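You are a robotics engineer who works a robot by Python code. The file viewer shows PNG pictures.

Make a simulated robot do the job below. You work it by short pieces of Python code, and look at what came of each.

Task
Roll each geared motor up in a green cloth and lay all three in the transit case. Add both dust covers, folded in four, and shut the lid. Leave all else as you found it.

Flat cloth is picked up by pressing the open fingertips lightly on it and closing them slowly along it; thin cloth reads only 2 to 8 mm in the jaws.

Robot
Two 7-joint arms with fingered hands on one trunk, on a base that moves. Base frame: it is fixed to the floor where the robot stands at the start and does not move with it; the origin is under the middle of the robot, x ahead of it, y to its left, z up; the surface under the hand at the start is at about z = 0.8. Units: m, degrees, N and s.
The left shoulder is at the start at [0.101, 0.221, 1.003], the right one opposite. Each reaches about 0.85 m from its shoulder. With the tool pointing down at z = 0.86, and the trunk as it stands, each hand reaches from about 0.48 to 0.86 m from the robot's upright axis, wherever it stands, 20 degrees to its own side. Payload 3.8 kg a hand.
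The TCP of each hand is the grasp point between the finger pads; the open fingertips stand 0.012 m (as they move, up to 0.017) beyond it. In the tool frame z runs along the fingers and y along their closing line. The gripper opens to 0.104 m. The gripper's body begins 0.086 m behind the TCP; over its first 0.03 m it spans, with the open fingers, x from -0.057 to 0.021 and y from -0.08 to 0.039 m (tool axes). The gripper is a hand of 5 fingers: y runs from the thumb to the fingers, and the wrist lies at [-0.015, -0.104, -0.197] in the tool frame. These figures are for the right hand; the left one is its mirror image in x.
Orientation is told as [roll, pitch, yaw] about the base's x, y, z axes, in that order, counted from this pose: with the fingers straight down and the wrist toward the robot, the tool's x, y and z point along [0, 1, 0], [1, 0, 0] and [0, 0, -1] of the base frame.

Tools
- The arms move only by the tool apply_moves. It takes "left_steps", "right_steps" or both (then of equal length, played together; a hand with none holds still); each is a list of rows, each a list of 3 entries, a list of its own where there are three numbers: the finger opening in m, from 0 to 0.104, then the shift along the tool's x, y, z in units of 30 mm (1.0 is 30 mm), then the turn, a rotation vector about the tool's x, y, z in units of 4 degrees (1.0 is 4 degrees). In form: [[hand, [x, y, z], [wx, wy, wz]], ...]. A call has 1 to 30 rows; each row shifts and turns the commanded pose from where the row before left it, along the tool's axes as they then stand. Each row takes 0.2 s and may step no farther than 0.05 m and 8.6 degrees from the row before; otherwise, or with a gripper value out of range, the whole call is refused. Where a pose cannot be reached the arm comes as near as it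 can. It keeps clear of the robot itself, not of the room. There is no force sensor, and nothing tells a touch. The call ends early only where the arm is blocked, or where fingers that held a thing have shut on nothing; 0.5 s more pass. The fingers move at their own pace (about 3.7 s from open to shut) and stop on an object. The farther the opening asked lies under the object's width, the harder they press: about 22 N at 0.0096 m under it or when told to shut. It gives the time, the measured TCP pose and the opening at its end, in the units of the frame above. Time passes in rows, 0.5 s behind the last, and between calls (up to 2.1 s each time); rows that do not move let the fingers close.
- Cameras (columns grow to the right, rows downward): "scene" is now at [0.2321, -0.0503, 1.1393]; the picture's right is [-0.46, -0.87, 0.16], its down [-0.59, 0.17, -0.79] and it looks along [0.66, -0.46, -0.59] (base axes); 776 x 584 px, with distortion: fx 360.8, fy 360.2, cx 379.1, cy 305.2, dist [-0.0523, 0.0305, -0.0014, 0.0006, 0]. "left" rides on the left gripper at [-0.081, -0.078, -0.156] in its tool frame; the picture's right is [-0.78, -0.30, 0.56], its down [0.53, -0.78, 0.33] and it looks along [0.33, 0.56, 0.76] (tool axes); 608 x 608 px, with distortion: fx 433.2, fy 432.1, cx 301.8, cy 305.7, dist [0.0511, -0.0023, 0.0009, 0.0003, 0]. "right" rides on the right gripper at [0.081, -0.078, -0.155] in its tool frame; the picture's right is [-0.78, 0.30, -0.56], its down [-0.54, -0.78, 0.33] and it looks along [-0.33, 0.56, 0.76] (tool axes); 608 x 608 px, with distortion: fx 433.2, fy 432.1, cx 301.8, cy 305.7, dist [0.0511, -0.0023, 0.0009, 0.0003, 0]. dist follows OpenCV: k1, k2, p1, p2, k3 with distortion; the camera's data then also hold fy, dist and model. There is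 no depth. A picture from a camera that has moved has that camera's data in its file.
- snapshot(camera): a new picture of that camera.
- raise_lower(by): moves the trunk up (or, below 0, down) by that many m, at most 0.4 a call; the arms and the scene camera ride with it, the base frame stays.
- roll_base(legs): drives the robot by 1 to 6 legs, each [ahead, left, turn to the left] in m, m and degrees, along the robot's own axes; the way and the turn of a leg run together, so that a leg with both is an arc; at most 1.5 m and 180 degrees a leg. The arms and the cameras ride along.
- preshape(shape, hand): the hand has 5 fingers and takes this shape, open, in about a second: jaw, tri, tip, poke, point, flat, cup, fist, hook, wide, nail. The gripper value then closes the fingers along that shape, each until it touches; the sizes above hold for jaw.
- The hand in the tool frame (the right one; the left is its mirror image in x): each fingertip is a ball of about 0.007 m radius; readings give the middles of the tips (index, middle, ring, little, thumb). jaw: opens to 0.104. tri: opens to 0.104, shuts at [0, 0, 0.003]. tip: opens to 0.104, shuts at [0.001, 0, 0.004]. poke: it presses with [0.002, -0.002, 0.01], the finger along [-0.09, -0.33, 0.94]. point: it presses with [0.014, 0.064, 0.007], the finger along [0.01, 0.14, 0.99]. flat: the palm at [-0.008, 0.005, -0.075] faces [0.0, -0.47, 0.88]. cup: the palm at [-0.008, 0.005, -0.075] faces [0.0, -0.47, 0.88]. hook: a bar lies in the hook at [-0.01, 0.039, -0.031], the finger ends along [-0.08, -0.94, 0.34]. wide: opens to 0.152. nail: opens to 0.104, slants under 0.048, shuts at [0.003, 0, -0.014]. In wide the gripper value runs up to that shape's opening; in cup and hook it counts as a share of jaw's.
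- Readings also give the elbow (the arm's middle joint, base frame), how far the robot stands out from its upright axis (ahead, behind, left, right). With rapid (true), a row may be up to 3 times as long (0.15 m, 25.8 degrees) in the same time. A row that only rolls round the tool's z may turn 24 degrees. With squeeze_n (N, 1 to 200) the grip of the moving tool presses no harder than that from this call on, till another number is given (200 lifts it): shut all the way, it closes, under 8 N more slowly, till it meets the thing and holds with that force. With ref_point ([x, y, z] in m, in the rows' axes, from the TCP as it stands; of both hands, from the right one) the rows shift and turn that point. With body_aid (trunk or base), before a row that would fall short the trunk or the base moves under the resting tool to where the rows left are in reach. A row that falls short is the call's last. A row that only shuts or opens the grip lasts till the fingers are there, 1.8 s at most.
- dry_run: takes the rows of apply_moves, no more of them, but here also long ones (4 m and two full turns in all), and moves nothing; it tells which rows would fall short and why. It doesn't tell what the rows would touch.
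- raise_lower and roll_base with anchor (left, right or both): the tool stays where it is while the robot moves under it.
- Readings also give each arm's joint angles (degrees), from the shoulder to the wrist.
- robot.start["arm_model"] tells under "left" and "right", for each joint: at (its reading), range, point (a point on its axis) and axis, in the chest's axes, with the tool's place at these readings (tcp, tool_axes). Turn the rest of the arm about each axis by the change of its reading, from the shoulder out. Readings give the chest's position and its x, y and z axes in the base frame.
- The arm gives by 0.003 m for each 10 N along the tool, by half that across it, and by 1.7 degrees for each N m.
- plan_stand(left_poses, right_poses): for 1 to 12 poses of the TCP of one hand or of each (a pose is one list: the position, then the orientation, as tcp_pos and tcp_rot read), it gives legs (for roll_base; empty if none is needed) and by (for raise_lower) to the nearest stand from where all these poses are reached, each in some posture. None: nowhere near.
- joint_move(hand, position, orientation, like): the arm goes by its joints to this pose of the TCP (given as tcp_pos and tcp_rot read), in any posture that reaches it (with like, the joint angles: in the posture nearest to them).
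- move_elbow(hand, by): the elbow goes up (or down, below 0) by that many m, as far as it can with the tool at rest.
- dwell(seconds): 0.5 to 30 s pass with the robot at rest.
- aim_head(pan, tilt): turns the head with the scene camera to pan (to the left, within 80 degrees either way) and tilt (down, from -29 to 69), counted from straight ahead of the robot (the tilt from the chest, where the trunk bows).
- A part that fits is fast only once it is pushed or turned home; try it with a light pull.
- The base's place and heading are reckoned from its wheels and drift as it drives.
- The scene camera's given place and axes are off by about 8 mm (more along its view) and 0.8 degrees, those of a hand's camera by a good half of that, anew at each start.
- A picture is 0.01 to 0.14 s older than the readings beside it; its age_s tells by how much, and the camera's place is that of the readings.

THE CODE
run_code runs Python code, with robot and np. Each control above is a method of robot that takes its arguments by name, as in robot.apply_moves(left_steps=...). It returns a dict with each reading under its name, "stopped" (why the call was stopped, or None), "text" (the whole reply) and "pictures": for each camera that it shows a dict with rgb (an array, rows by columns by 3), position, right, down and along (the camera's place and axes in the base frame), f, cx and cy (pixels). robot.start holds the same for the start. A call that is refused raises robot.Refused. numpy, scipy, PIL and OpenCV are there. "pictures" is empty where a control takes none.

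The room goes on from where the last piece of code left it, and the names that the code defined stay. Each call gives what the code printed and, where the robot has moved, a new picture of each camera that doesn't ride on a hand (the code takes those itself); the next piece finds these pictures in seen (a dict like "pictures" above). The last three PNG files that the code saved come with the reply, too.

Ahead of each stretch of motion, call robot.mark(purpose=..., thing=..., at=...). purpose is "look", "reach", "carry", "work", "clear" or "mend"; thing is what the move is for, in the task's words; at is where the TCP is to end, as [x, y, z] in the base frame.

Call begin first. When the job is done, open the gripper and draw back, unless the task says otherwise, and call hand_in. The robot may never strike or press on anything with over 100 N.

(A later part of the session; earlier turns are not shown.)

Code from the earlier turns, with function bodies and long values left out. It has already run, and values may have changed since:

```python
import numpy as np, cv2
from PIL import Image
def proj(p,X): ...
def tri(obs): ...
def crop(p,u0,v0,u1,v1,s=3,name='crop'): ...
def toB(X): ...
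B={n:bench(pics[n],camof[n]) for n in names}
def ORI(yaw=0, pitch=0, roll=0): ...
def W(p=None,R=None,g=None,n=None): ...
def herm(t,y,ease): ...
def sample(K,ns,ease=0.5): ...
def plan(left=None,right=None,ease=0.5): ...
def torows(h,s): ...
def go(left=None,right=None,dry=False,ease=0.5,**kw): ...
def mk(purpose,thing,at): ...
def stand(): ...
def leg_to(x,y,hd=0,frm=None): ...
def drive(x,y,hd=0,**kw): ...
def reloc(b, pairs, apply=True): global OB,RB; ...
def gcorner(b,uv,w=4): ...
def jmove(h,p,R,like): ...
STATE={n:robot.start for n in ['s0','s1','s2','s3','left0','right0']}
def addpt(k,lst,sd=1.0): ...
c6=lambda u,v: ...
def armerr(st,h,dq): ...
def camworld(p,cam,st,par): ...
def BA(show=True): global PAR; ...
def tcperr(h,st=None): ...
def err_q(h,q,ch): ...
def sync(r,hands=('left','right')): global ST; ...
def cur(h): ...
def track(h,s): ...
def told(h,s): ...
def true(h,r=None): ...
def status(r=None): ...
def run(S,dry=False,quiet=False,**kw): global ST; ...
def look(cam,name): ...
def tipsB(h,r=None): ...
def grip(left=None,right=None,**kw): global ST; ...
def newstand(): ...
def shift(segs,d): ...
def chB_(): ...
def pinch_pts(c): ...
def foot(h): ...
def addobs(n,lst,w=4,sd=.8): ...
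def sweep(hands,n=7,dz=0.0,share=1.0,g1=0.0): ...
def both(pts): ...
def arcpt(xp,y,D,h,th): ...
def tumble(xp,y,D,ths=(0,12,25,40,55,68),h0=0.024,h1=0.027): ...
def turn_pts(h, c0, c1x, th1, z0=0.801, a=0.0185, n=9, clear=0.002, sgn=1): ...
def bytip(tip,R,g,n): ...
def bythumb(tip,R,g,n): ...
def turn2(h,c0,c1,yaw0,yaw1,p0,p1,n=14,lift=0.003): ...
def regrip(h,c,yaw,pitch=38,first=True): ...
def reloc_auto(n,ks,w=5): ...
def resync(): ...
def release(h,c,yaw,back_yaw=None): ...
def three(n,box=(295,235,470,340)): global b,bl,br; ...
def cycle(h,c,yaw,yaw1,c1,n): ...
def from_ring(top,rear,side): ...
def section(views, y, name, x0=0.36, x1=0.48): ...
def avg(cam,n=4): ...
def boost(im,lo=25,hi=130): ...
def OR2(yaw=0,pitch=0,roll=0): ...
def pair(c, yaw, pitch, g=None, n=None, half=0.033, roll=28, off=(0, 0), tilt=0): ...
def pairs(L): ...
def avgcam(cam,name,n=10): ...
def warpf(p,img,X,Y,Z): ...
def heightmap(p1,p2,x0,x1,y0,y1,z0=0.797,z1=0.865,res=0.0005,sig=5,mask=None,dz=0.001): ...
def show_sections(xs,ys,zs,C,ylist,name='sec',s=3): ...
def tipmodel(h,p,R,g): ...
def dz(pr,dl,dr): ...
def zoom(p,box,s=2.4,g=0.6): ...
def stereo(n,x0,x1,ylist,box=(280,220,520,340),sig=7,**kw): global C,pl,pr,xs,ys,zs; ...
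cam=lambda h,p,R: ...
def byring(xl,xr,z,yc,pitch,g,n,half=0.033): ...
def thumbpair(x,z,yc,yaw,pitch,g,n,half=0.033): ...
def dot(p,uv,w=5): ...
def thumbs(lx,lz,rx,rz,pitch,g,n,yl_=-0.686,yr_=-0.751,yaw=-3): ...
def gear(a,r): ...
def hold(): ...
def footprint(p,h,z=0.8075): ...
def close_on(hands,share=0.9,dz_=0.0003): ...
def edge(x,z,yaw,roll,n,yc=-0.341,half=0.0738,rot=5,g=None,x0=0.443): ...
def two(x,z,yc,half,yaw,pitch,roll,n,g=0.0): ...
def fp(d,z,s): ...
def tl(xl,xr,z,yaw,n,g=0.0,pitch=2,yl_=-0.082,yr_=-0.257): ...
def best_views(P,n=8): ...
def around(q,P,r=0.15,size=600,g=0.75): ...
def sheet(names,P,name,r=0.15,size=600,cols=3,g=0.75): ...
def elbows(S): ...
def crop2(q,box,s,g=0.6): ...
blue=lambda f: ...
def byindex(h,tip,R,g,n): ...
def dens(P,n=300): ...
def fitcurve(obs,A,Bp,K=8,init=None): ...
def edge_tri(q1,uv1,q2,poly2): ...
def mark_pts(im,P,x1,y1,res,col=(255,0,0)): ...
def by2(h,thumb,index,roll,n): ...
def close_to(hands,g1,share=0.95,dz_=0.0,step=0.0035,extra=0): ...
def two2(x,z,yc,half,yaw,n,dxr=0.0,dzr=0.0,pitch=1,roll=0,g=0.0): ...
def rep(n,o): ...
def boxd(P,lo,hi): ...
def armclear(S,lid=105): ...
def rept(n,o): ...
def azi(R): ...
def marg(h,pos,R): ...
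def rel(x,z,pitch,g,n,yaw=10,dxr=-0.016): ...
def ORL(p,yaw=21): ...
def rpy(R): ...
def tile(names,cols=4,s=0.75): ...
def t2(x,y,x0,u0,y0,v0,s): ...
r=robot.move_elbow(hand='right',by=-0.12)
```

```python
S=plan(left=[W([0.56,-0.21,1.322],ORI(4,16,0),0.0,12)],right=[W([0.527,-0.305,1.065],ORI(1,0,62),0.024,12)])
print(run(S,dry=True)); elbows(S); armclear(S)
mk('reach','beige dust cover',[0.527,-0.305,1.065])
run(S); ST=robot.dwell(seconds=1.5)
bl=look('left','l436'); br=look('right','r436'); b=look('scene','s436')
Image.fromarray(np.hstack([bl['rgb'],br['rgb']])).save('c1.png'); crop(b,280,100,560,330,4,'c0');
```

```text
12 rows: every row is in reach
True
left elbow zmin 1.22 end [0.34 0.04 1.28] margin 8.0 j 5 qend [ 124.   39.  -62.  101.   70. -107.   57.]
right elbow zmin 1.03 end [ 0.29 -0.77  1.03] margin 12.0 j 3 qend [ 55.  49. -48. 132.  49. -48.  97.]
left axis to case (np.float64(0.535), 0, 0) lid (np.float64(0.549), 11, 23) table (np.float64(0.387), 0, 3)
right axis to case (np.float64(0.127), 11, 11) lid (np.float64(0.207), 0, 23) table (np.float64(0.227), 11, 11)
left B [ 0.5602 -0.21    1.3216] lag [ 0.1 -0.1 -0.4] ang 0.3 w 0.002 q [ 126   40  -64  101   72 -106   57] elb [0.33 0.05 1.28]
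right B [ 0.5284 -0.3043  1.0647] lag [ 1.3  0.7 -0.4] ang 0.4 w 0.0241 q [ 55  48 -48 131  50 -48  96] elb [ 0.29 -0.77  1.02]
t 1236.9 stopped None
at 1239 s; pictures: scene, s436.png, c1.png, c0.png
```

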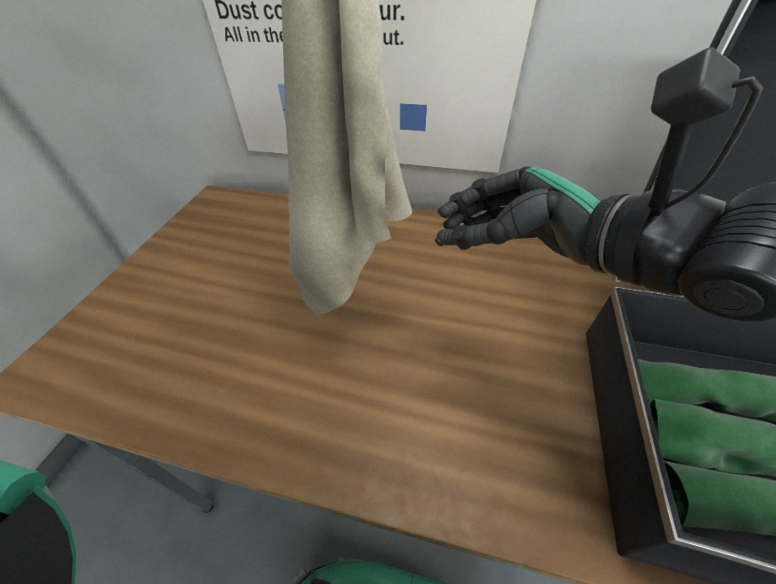

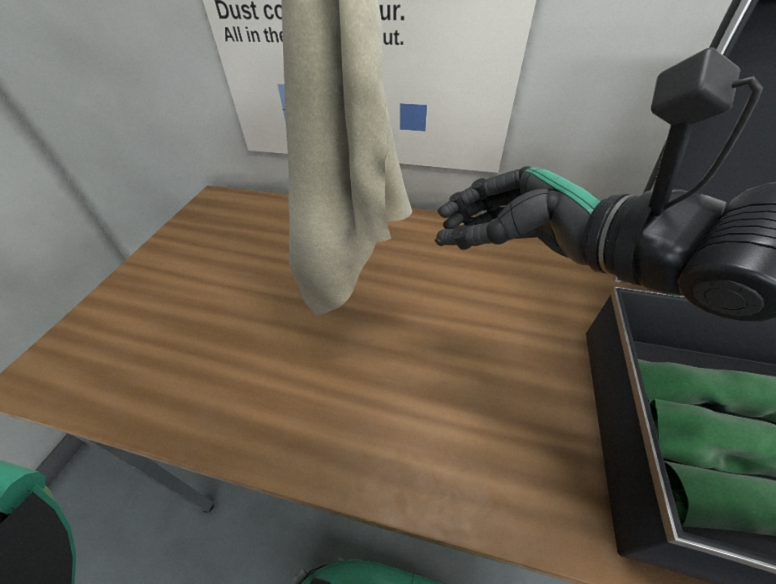

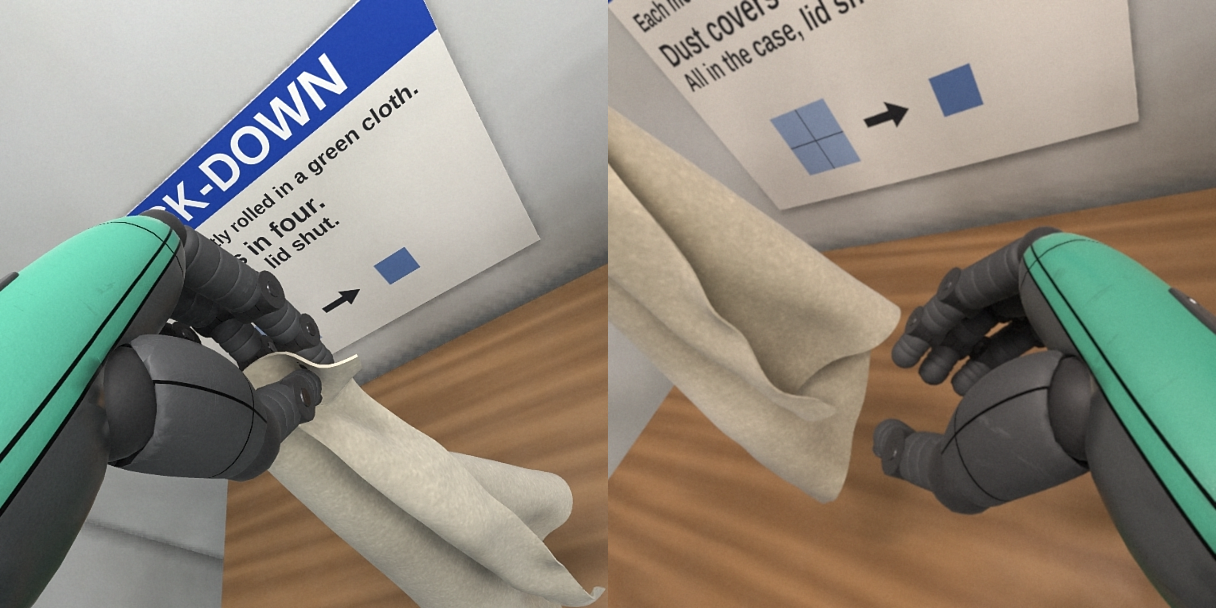

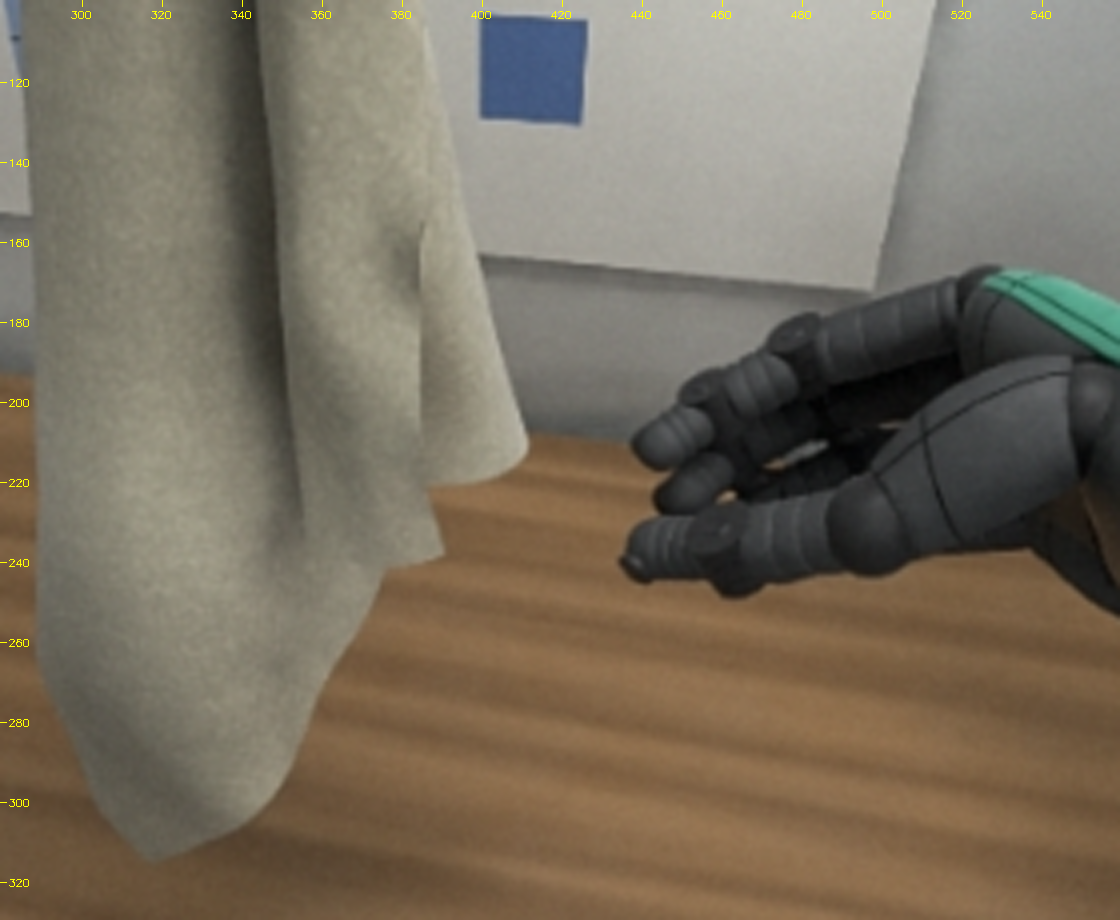

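```python
c1=crop(B['l436'],488,488,608,608,5,None); c2=crop(B['r436'],120,320,240,440,5,None); c3=crop(B['s436'],320,150,440,270,5,None)
Image.fromarray(np.hstack([c1,c2,c3])).save('c3.png')
print(tri([(B['l436'],np.array([604,588.])),(B['s436'],np.array([390.5,237.5])),(B['r436'],np.array([227,409.]))]))
print(tri([(B['s436'],np.array([390.5,237.5])),(B['r436'],np.array([227,409.]))]))
T=tipsB('right'); print(T.round(4)); print([proj(B['s436'],X).round(1).tolist() for X in T[[0,1,4]]],[proj(B['r436'],X).round(1).tolist() for X in T[[0,1,4]]])
```

```text
(array([ 0.529 , -0.2424,  1.0376]), [array([0.9, 0.4]), array([-0.5, -0.2]), array([ 0.6, -0.3])])
(array([ 0.5283, -0.243 ,  1.0382]), [array([-0.1, -0.2]), array([0.3, 0.4])])
[[ 0.5467 -0.2973  1.0672]
 [ 0.5468 -0.3056  1.0534]
 [ 0.5478 -0.3164  1.0413]
 [ 0.55   -0.3346  1.0326]
 [ 0.5078 -0.3016  1.0639]]
[[444.3, 211.5], [450.8, 223.4], [442.9, 236.7]] [[297.7, 352.3], [325.7, 368.3], [281.6, 436.7]]
at 1239 s; pictures: c3.png
```

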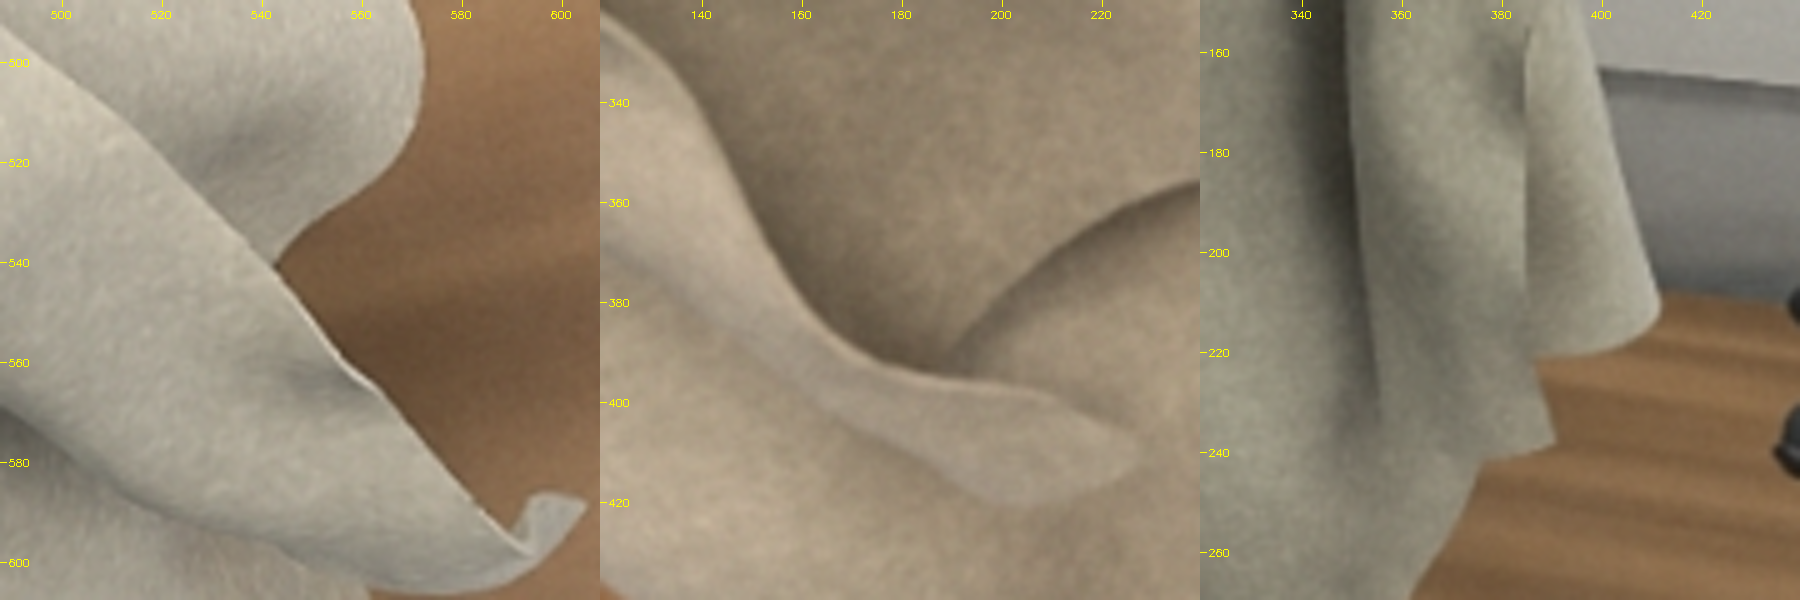

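View /workdir/runs/start0/c3.png

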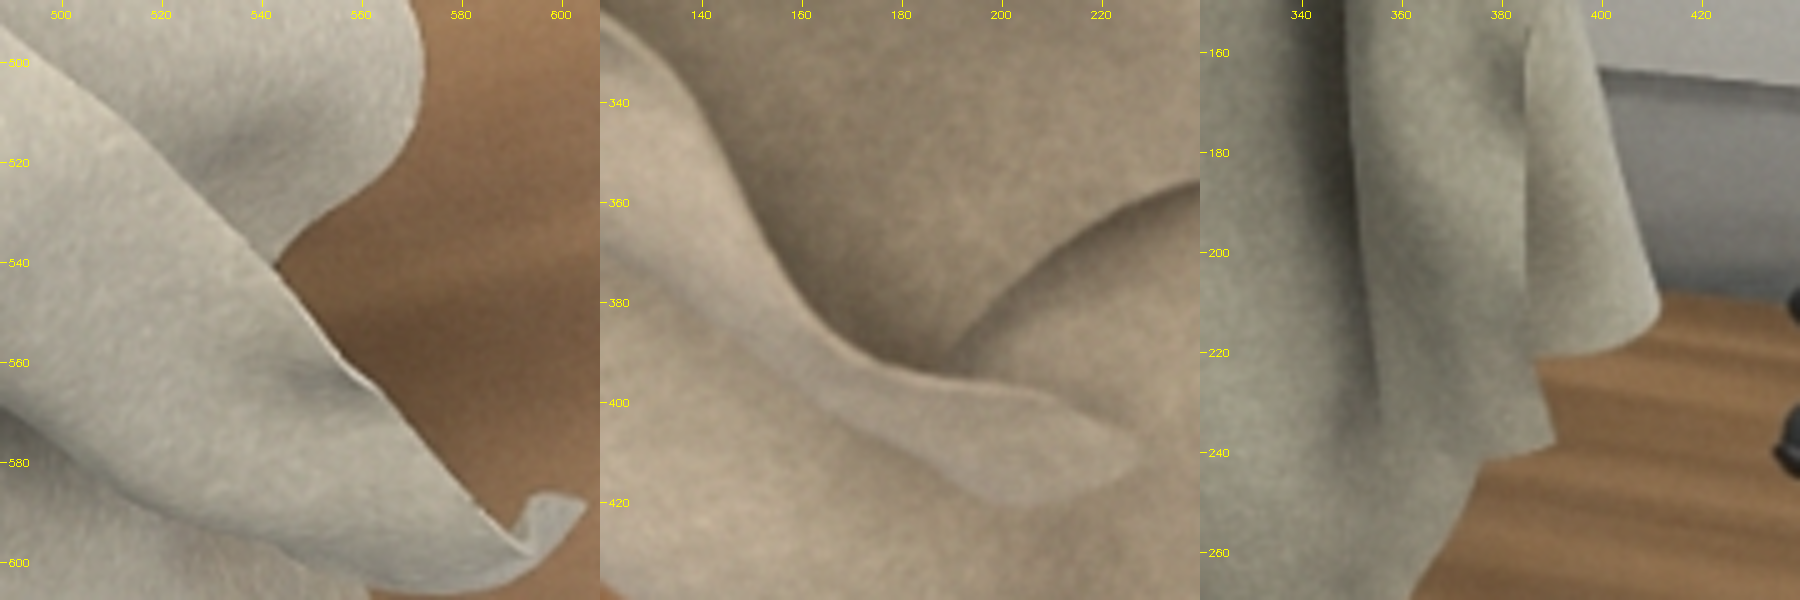

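```python
polyS=[(385,155),(384.5,180),(384.5,210),(386,220),(388,229),(390.5,237.5)]
for uv in [(150,361),(160,381),(175,392),(195,396),(210,399),(227,409)]: print('V',edge_tri(B['r436'],np.array(uv,float),B['s436'],polyS))
polyB=[(390.5,237.5),(383,240),(375,241.5),(366,242),(358,240)]
for uv in [(218,416),(205,420.5),(194,418)]: print('B',edge_tri(B['r436'],np.array(uv,float),B['s436'],polyB))
polyB2=[(411,213),(406,218),(398,220.5),(386,221),(376,222),(366,226)]
for uv in [(190,393),(205,374),(225,360),(245,354),(262,351),(280,338)]: print('B2',edge_tri(B['r436'],np.array(uv,float),B['s436'],polyB2))
```

```text
V (array([ 0.5244, -0.2379,  1.0933]), np.float64(0.1))
V (array([ 0.5194, -0.2392,  1.0838]), np.float64(0.3))
V (array([ 0.5193, -0.2399,  1.0735]), np.float64(0.0))
V (array([ 0.524 , -0.24  ,  1.0608]), np.float64(0.0))
V (array([ 0.5277, -0.2403,  1.0508]), np.float64(0.3))
V (array([ 0.5283, -0.243 ,  1.0385]), np.float64(0.0))
B (array([ 0.5243, -0.2378,  1.0374]), np.float64(0.0))
B (array([ 0.5221, -0.227 ,  1.0344]), np.float64(0.0))
B (array([ 0.5246, -0.213 ,  1.0297]), np.float64(0.0))
B2 (array([ 0.5258, -0.2345,  1.0599]), np.float64(0.0))
B2 (array([ 0.5487, -0.2154,  1.0389]), np.float64(0.9))
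B2 (array([ 0.5653, -0.215 ,  1.0288]), np.float64(0.0))
B2 (array([ 0.5691, -0.2307,  1.0302]), np.float64(0.0))
B2 (array([ 0.5626, -0.2552,  1.0438]), np.float64(0.0))
B2 (array([ 0.5839, -0.2491,  1.0266]), np.float64(1.2))
at 1239 s; pictures: none, as the robot has not moved
```

```python
RR=ORI(2,0,62)
S=plan(right=[W([0.523,-0.262,1.060],RR,0.024,4),W([0.522,-0.227,1.0545],RR,0.024,5)])
print(run(S,dry=True)); armclear(S)
mk('reach','beige dust cover',[0.522,-0.227,1.0545])
run(S)
bl=look('left','l437'); br=look('right','r437'); b=look('scene','s437')
c1=crop(B['l437'],458,458,608,608,4,None); c2=crop(B['r437'],180,270,380,470,3,None); c3=crop(B['s437'],330,160,450,280,5,None)
Image.fromarray(np.hstack([c1,c2,c3])).save('c3.png')
```

```text
9 rows: every row is in reach
True
right axis to case (np.float64(0.091), 8, 11) lid (np.float64(0.297), 0, 23) table (np.float64(0.196), 8, 11)
left B [ 0.5599 -0.2098  1.3213] lag [-0.1  0.1 -0.7] ang 0.3 w 0.002 q [ 126   40  -64  102   72 -106   57] elb [0.33 0.05 1.28]
right B [ 0.5229 -0.2259  1.0536] lag [ 0.8  0.9 -0.9] ang 0.5 w 0.0244 q [ 57  32 -55 125  37 -54 101] elb [ 0.33 -0.7   1.  ]
t 1241.6 stopped None
at 1242 s; pictures: scene, r437.png, s437.png, c3.png
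```

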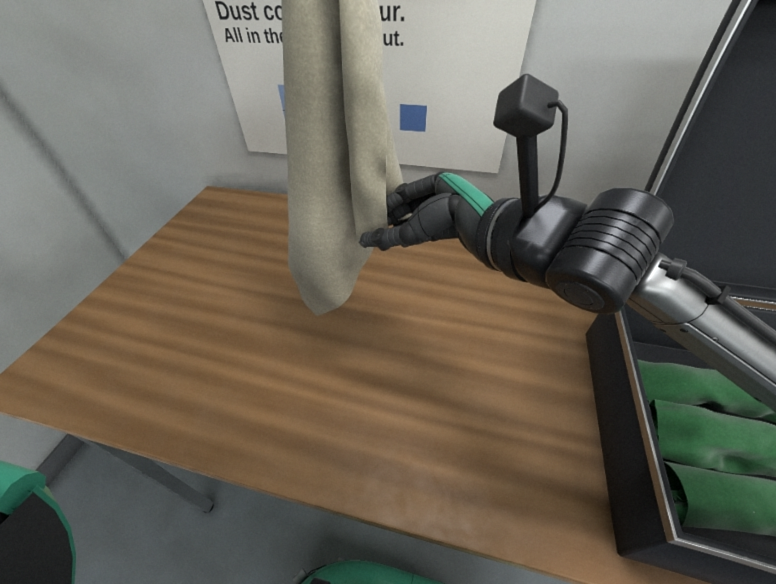

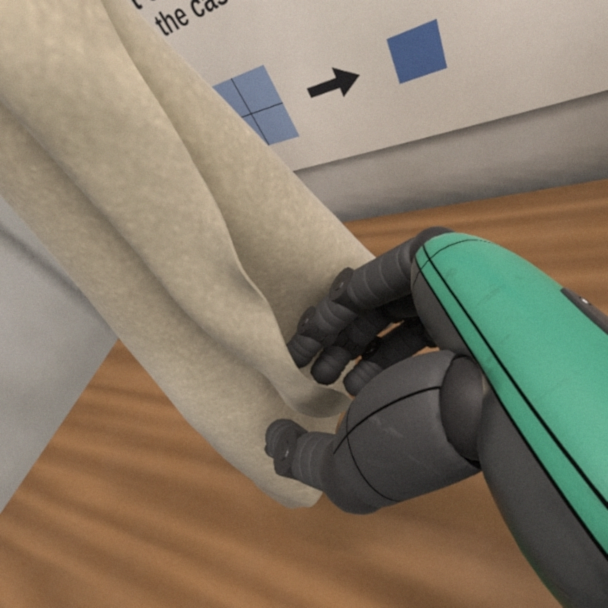

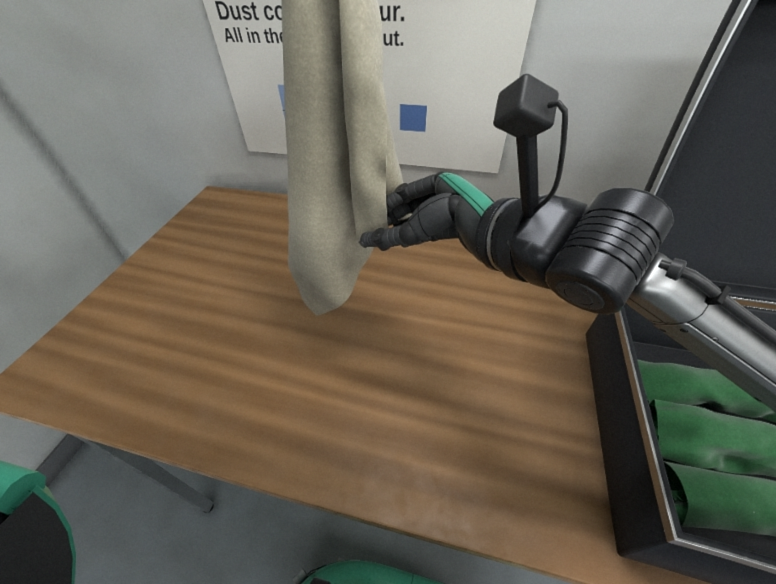

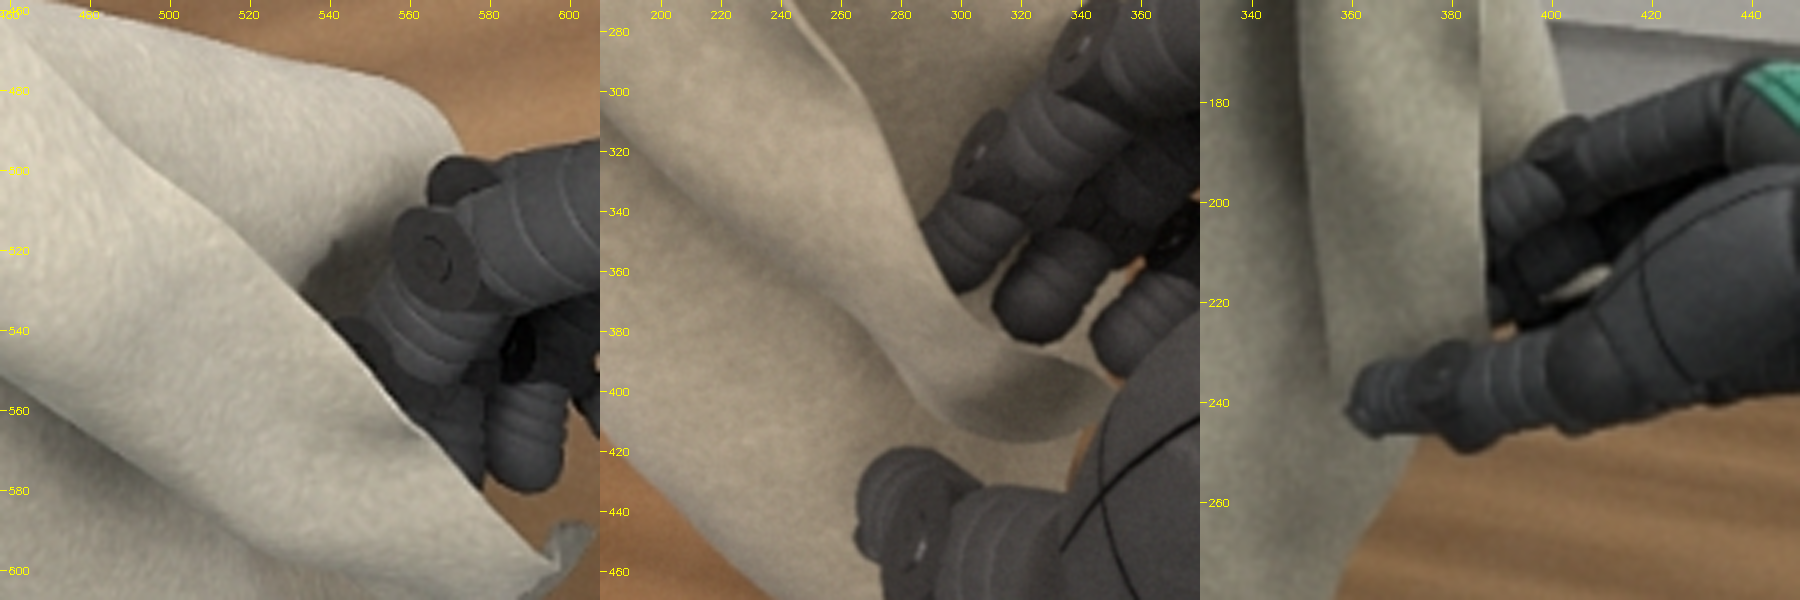

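```python
mk('reach','beige dust cover',[0.522,-0.227,1.0545])
p,R=cur('right')
run({'right':[(p,R,g) for g in (0.016,0.008,0.002,0.0,0.0)]})
bl=look('left','l438'); br=look('right','r438'); b=look('scene','s438')
c1=crop(B['l438'],458,458,608,608,4,None); c2=crop(B['r438'],180,270,380,470,3,None); c3=crop(B['s438'],330,160,450,280,5,None)
Image.fromarray(np.hstack([c1,c2,c3])).save('c3.png'); print(ST['right_fingertips'])
```

```text
left B [ 0.5599 -0.2098  1.3212] lag [-0.1  0.1 -0.8] ang 0.3 w 0.002 q [ 126   40  -64  102   72 -106   57] elb [0.33 0.05 1.28]
right B [ 0.523  -0.226   1.0538] lag [ 0.9  0.7 -0.8] ang 0.5 w 0.0017 q [ 57  32 -55 125  37 -54 101] elb [ 0.33 -0.7   1.  ]
t 1244.2 stopped None
[[0.0059, 0.0084, 0.0039], [-0.0109, 0.0052, 0.0015], [-0.0268, 0.0034, 0.0016], [-0.0418, 0.0065, -0.0118], [0.0015, -0.002, 0.0006]]
at 1246 s; pictures: scene, r438.png, s438.png, c3.png
```

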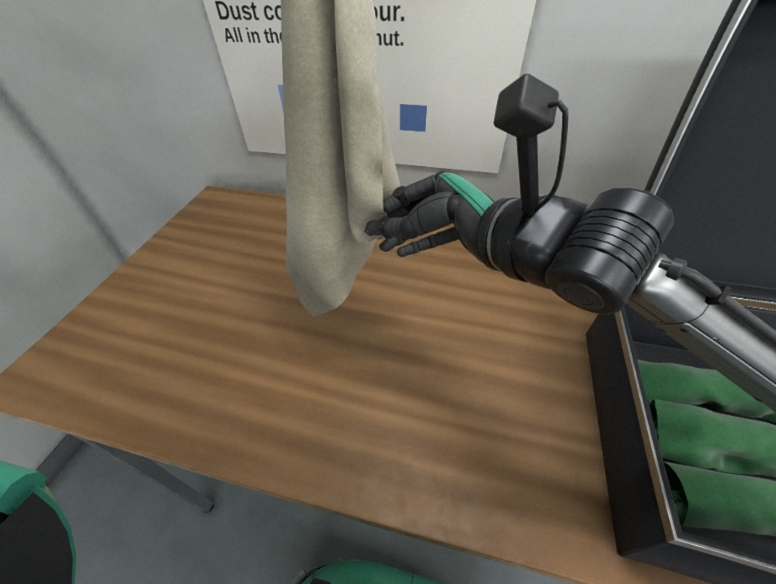

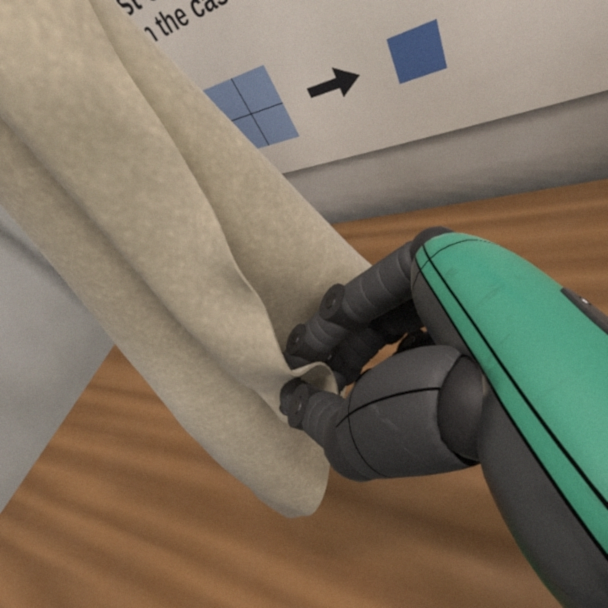

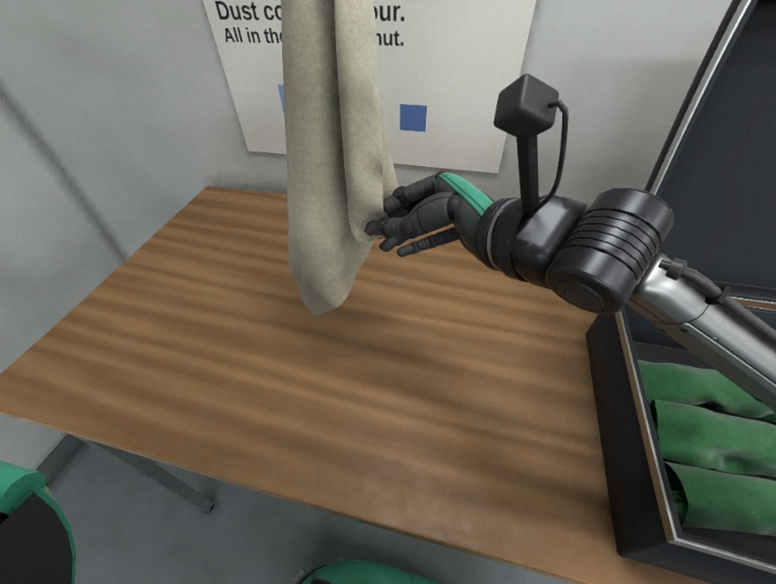

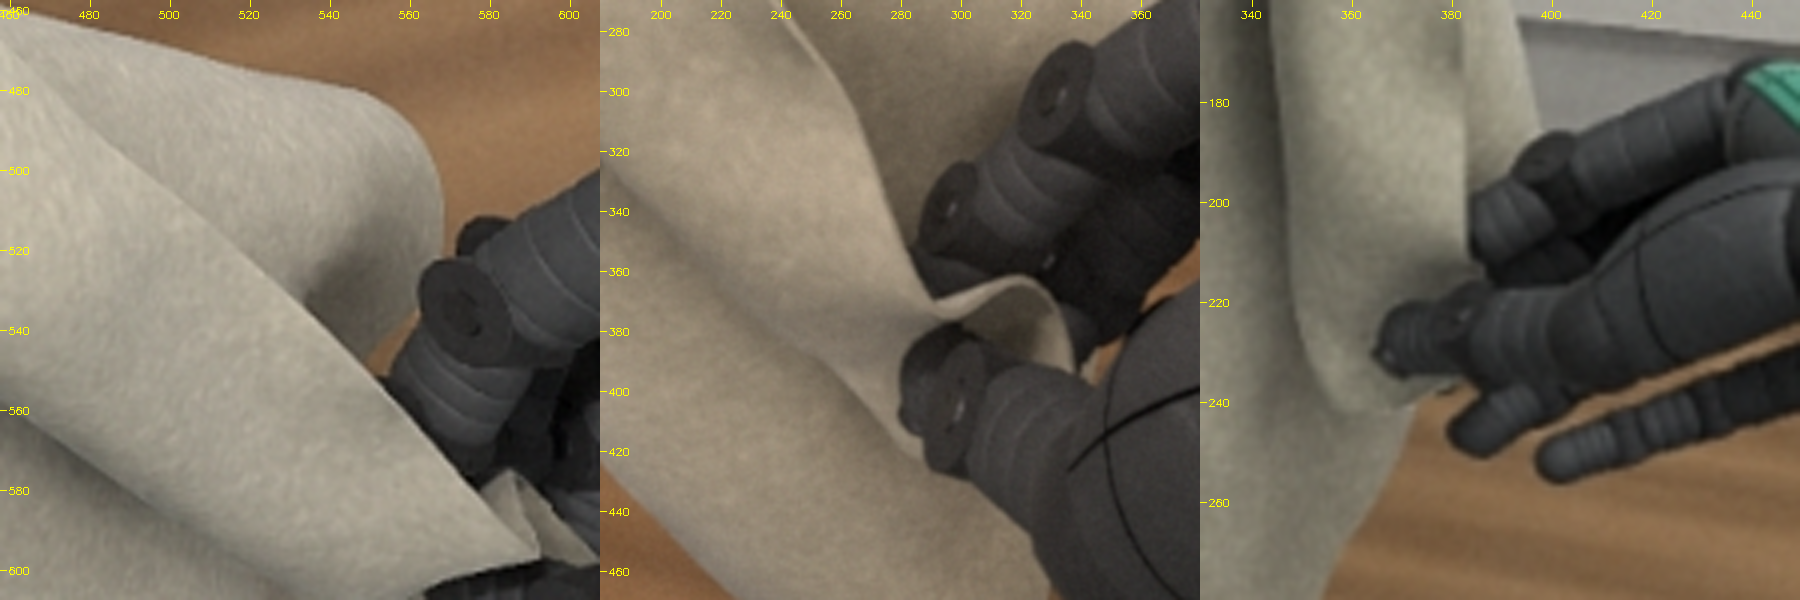

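```python
names=[k for k in ['s342','s344','s345','s346','s347','s378','s379','s380','s381','s410','s411','s412','s413'] if k in B]
ims=[]
for k in names:
    im=cv2.resize(B[k]['rgb'][40:400,200:600],None,fx=1.15,fy=1.15).copy(); cv2.putText(im,k,(10,20),0,0.6,(0,255,255),2); ims.append(im)
while len(ims)%4: ims.append(ims[0]*0)
Image.fromarray(np.vstack([np.hstack(ims[i:i+4]) for i in range(0,len(ims),4)])).save('c0.png')
```

```text
at 1246 s; pictures: c0.png
```

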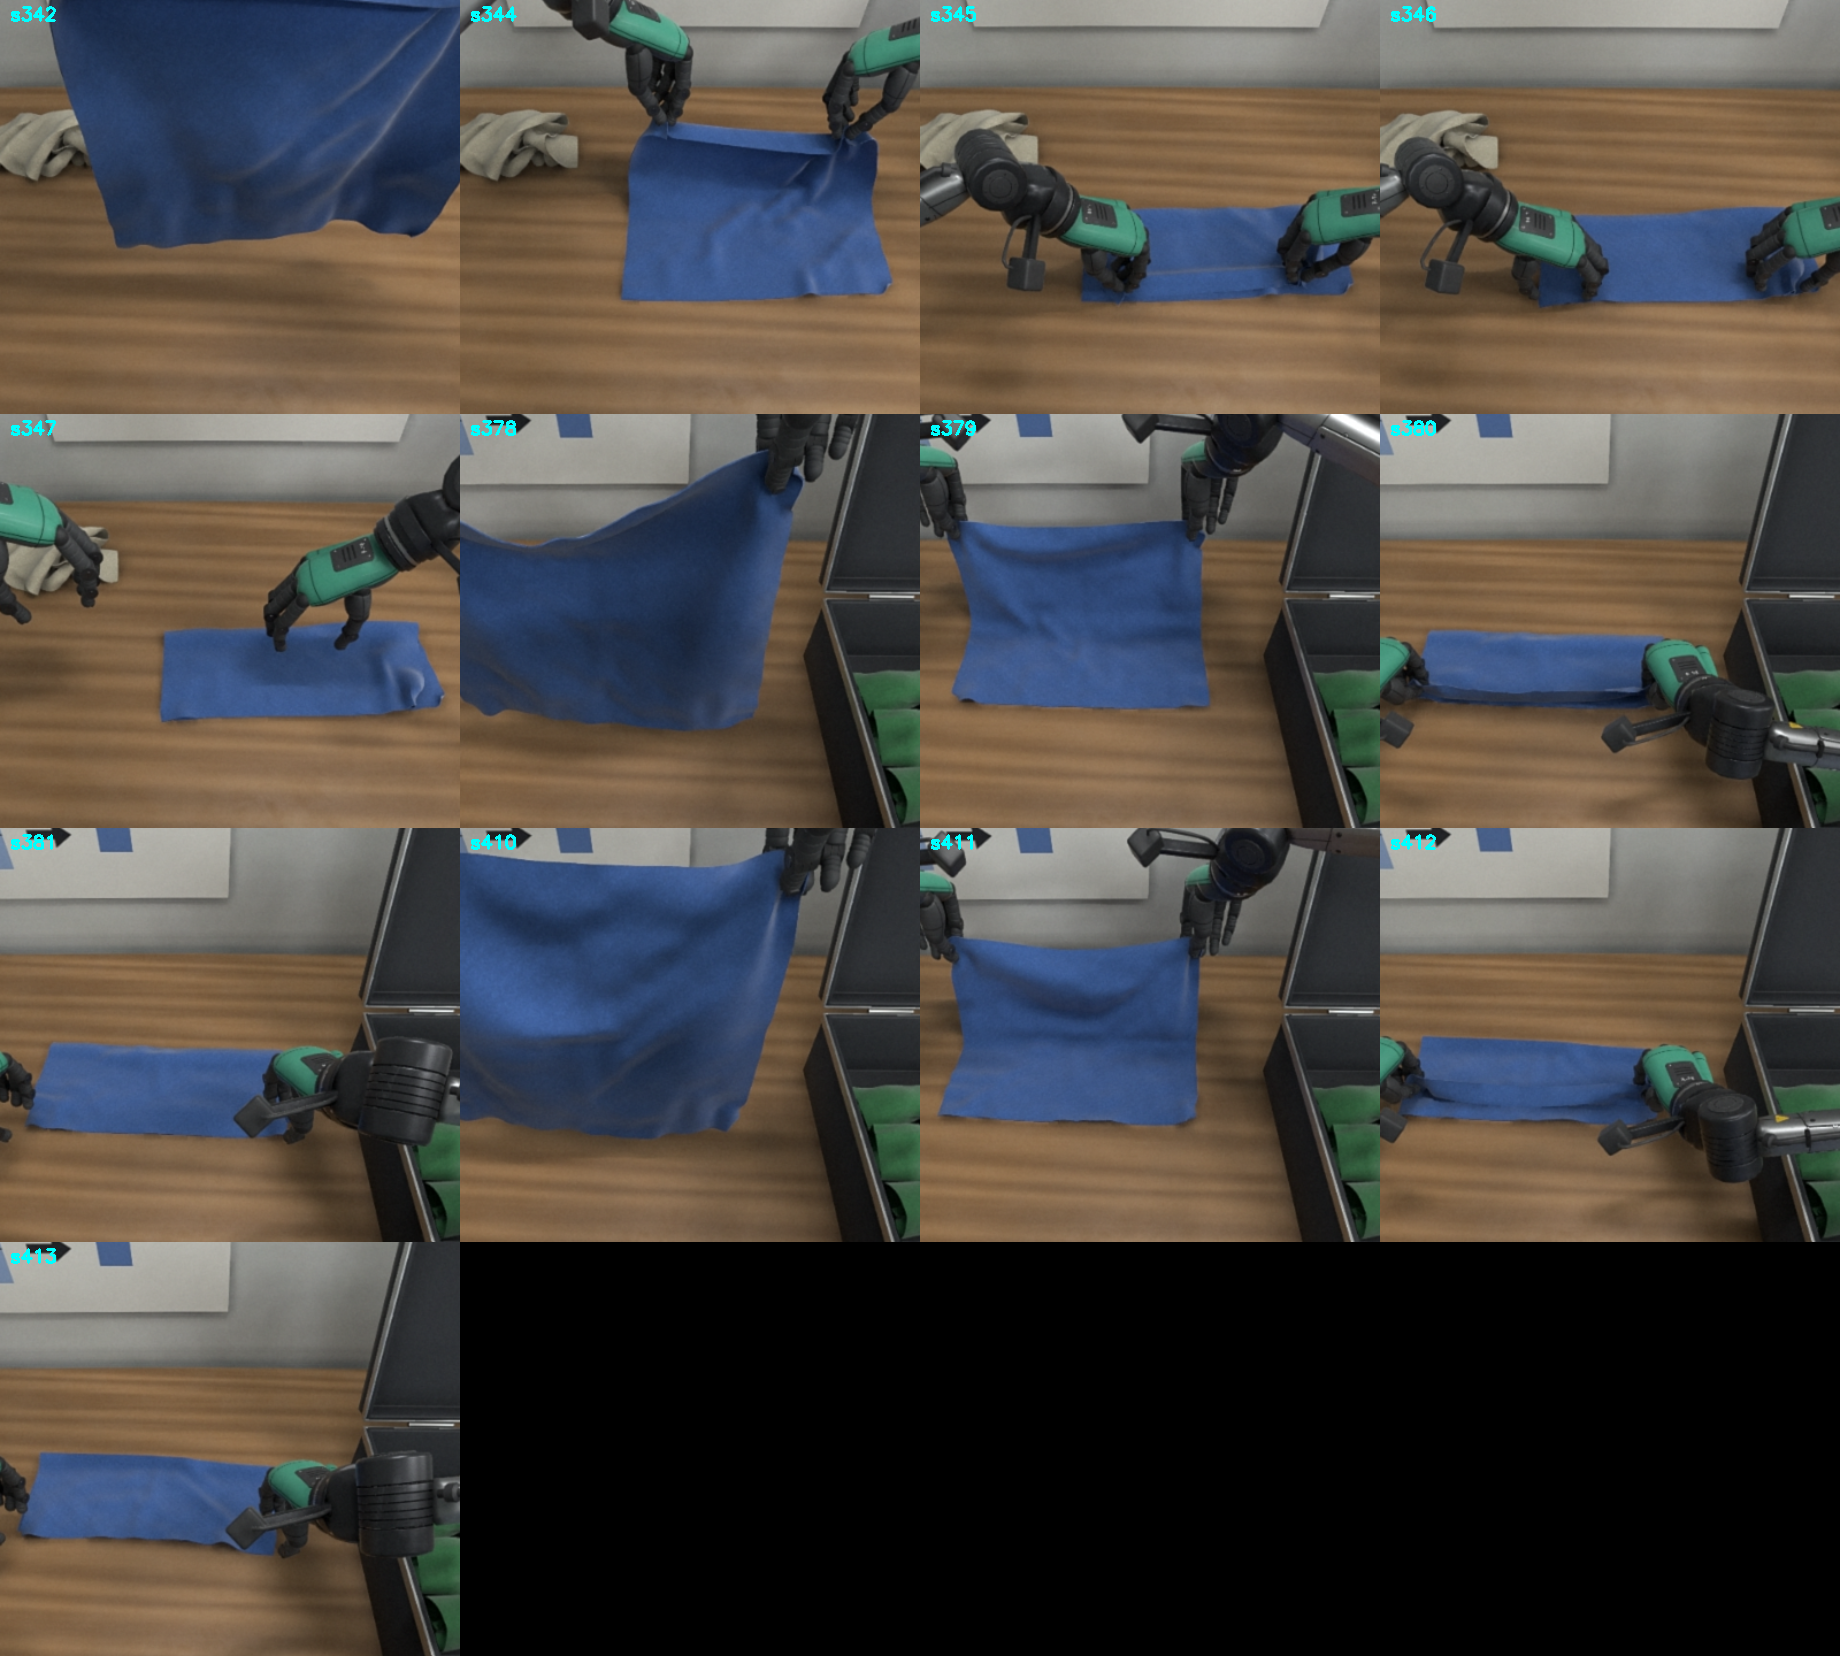

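```python
L=[(W([0.545,-0.165,1.27],ORI(-12,12,-15),0.0,8),W([0.52,-0.305,1.125],ORI(3,0,35),0.0,8)),
   (W([0.52,-0.12,1.175],ORI(-32,8,-36),0.0,10),W([0.52,-0.379,1.175],ORI(5,2,0),0.0,10))]
S=plan(**pairs(L)); print(run(S,dry=True)); elbows(S); armclear(S)
print(np.round([np.linalg.norm(a[0]-c[0]) for a,c in zip(S['left'],S['right'])],3))
```

```text
18 rows: every row is in reach
True
left elbow zmin 1.16 end [0.2  0.16 1.16] margin 12.0 j 5 qend [ 91.  80. -56. 107. 127. -70.  14.]
right elbow zmin 1.01 end [ 0.38 -0.7   1.22] margin 10.0 j 5 qend [ 110.   33.  -64.  114.   74. -105.   70.]
left axis to case (np.float64(0.535), 0, 0) lid (np.float64(0.556), 0, 23) table (np.float64(0.373), 17, 11)
right axis to case (np.float64(0.104), 0, 11) lid (np.float64(0.309), 0, 20) table (np.float64(0.209), 0, 11)
[0.262 0.251 0.239 0.227 0.217 0.21  0.205 0.203 0.203 0.204 0.207 0.212
 0.219 0.227 0.235 0.244 0.252 0.259]
at 1247 s; pictures: scene
```

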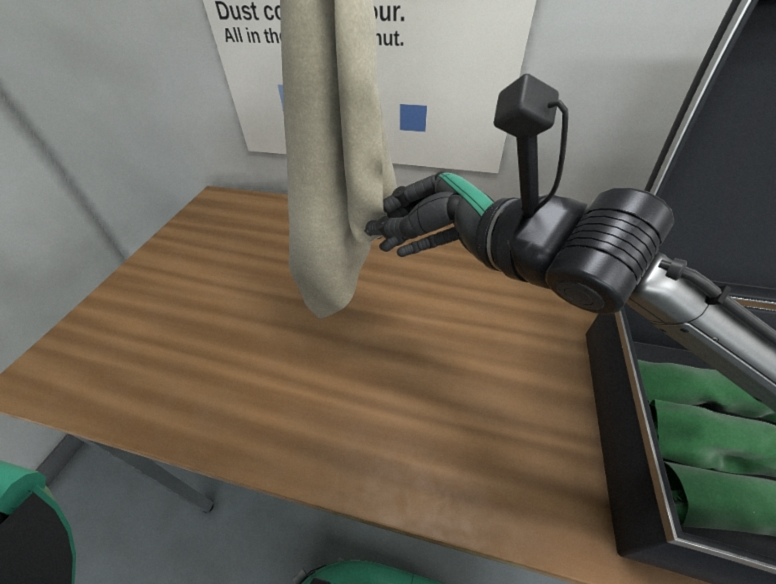

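```python
mk('work','beige dust cover',[0.52,-0.379,1.175])
try: run(S)
except RuntimeError as e: print(e)
ST=robot.dwell(seconds=1.0)
bl=look('left','l439'); br=look('right','r439'); b=look('scene','s439')
Image.fromarray(np.hstack([bl['rgb'],br['rgb']])).save('c1.png'); crop(b,160,0,600,400,2.5,'c0');
```

```text
left B [ 0.5207 -0.1195  1.1747] lag [ 0.6  0.6 -0.4] ang 0.4 w 0.002 q [ 85  79 -47 106 125 -72  15] elb [0.21 0.16 1.15]
right B [ 0.5207 -0.3774  1.1746] lag [ 0.7  1.6 -0.4] ang 0.6 w 0.0 q [ 110   32  -64  113   74 -105   70] elb [ 0.38 -0.7   1.22]
t 1251.3 stopped None
at 1253 s; pictures: scene, s439.png, c1.png, c0.png
```

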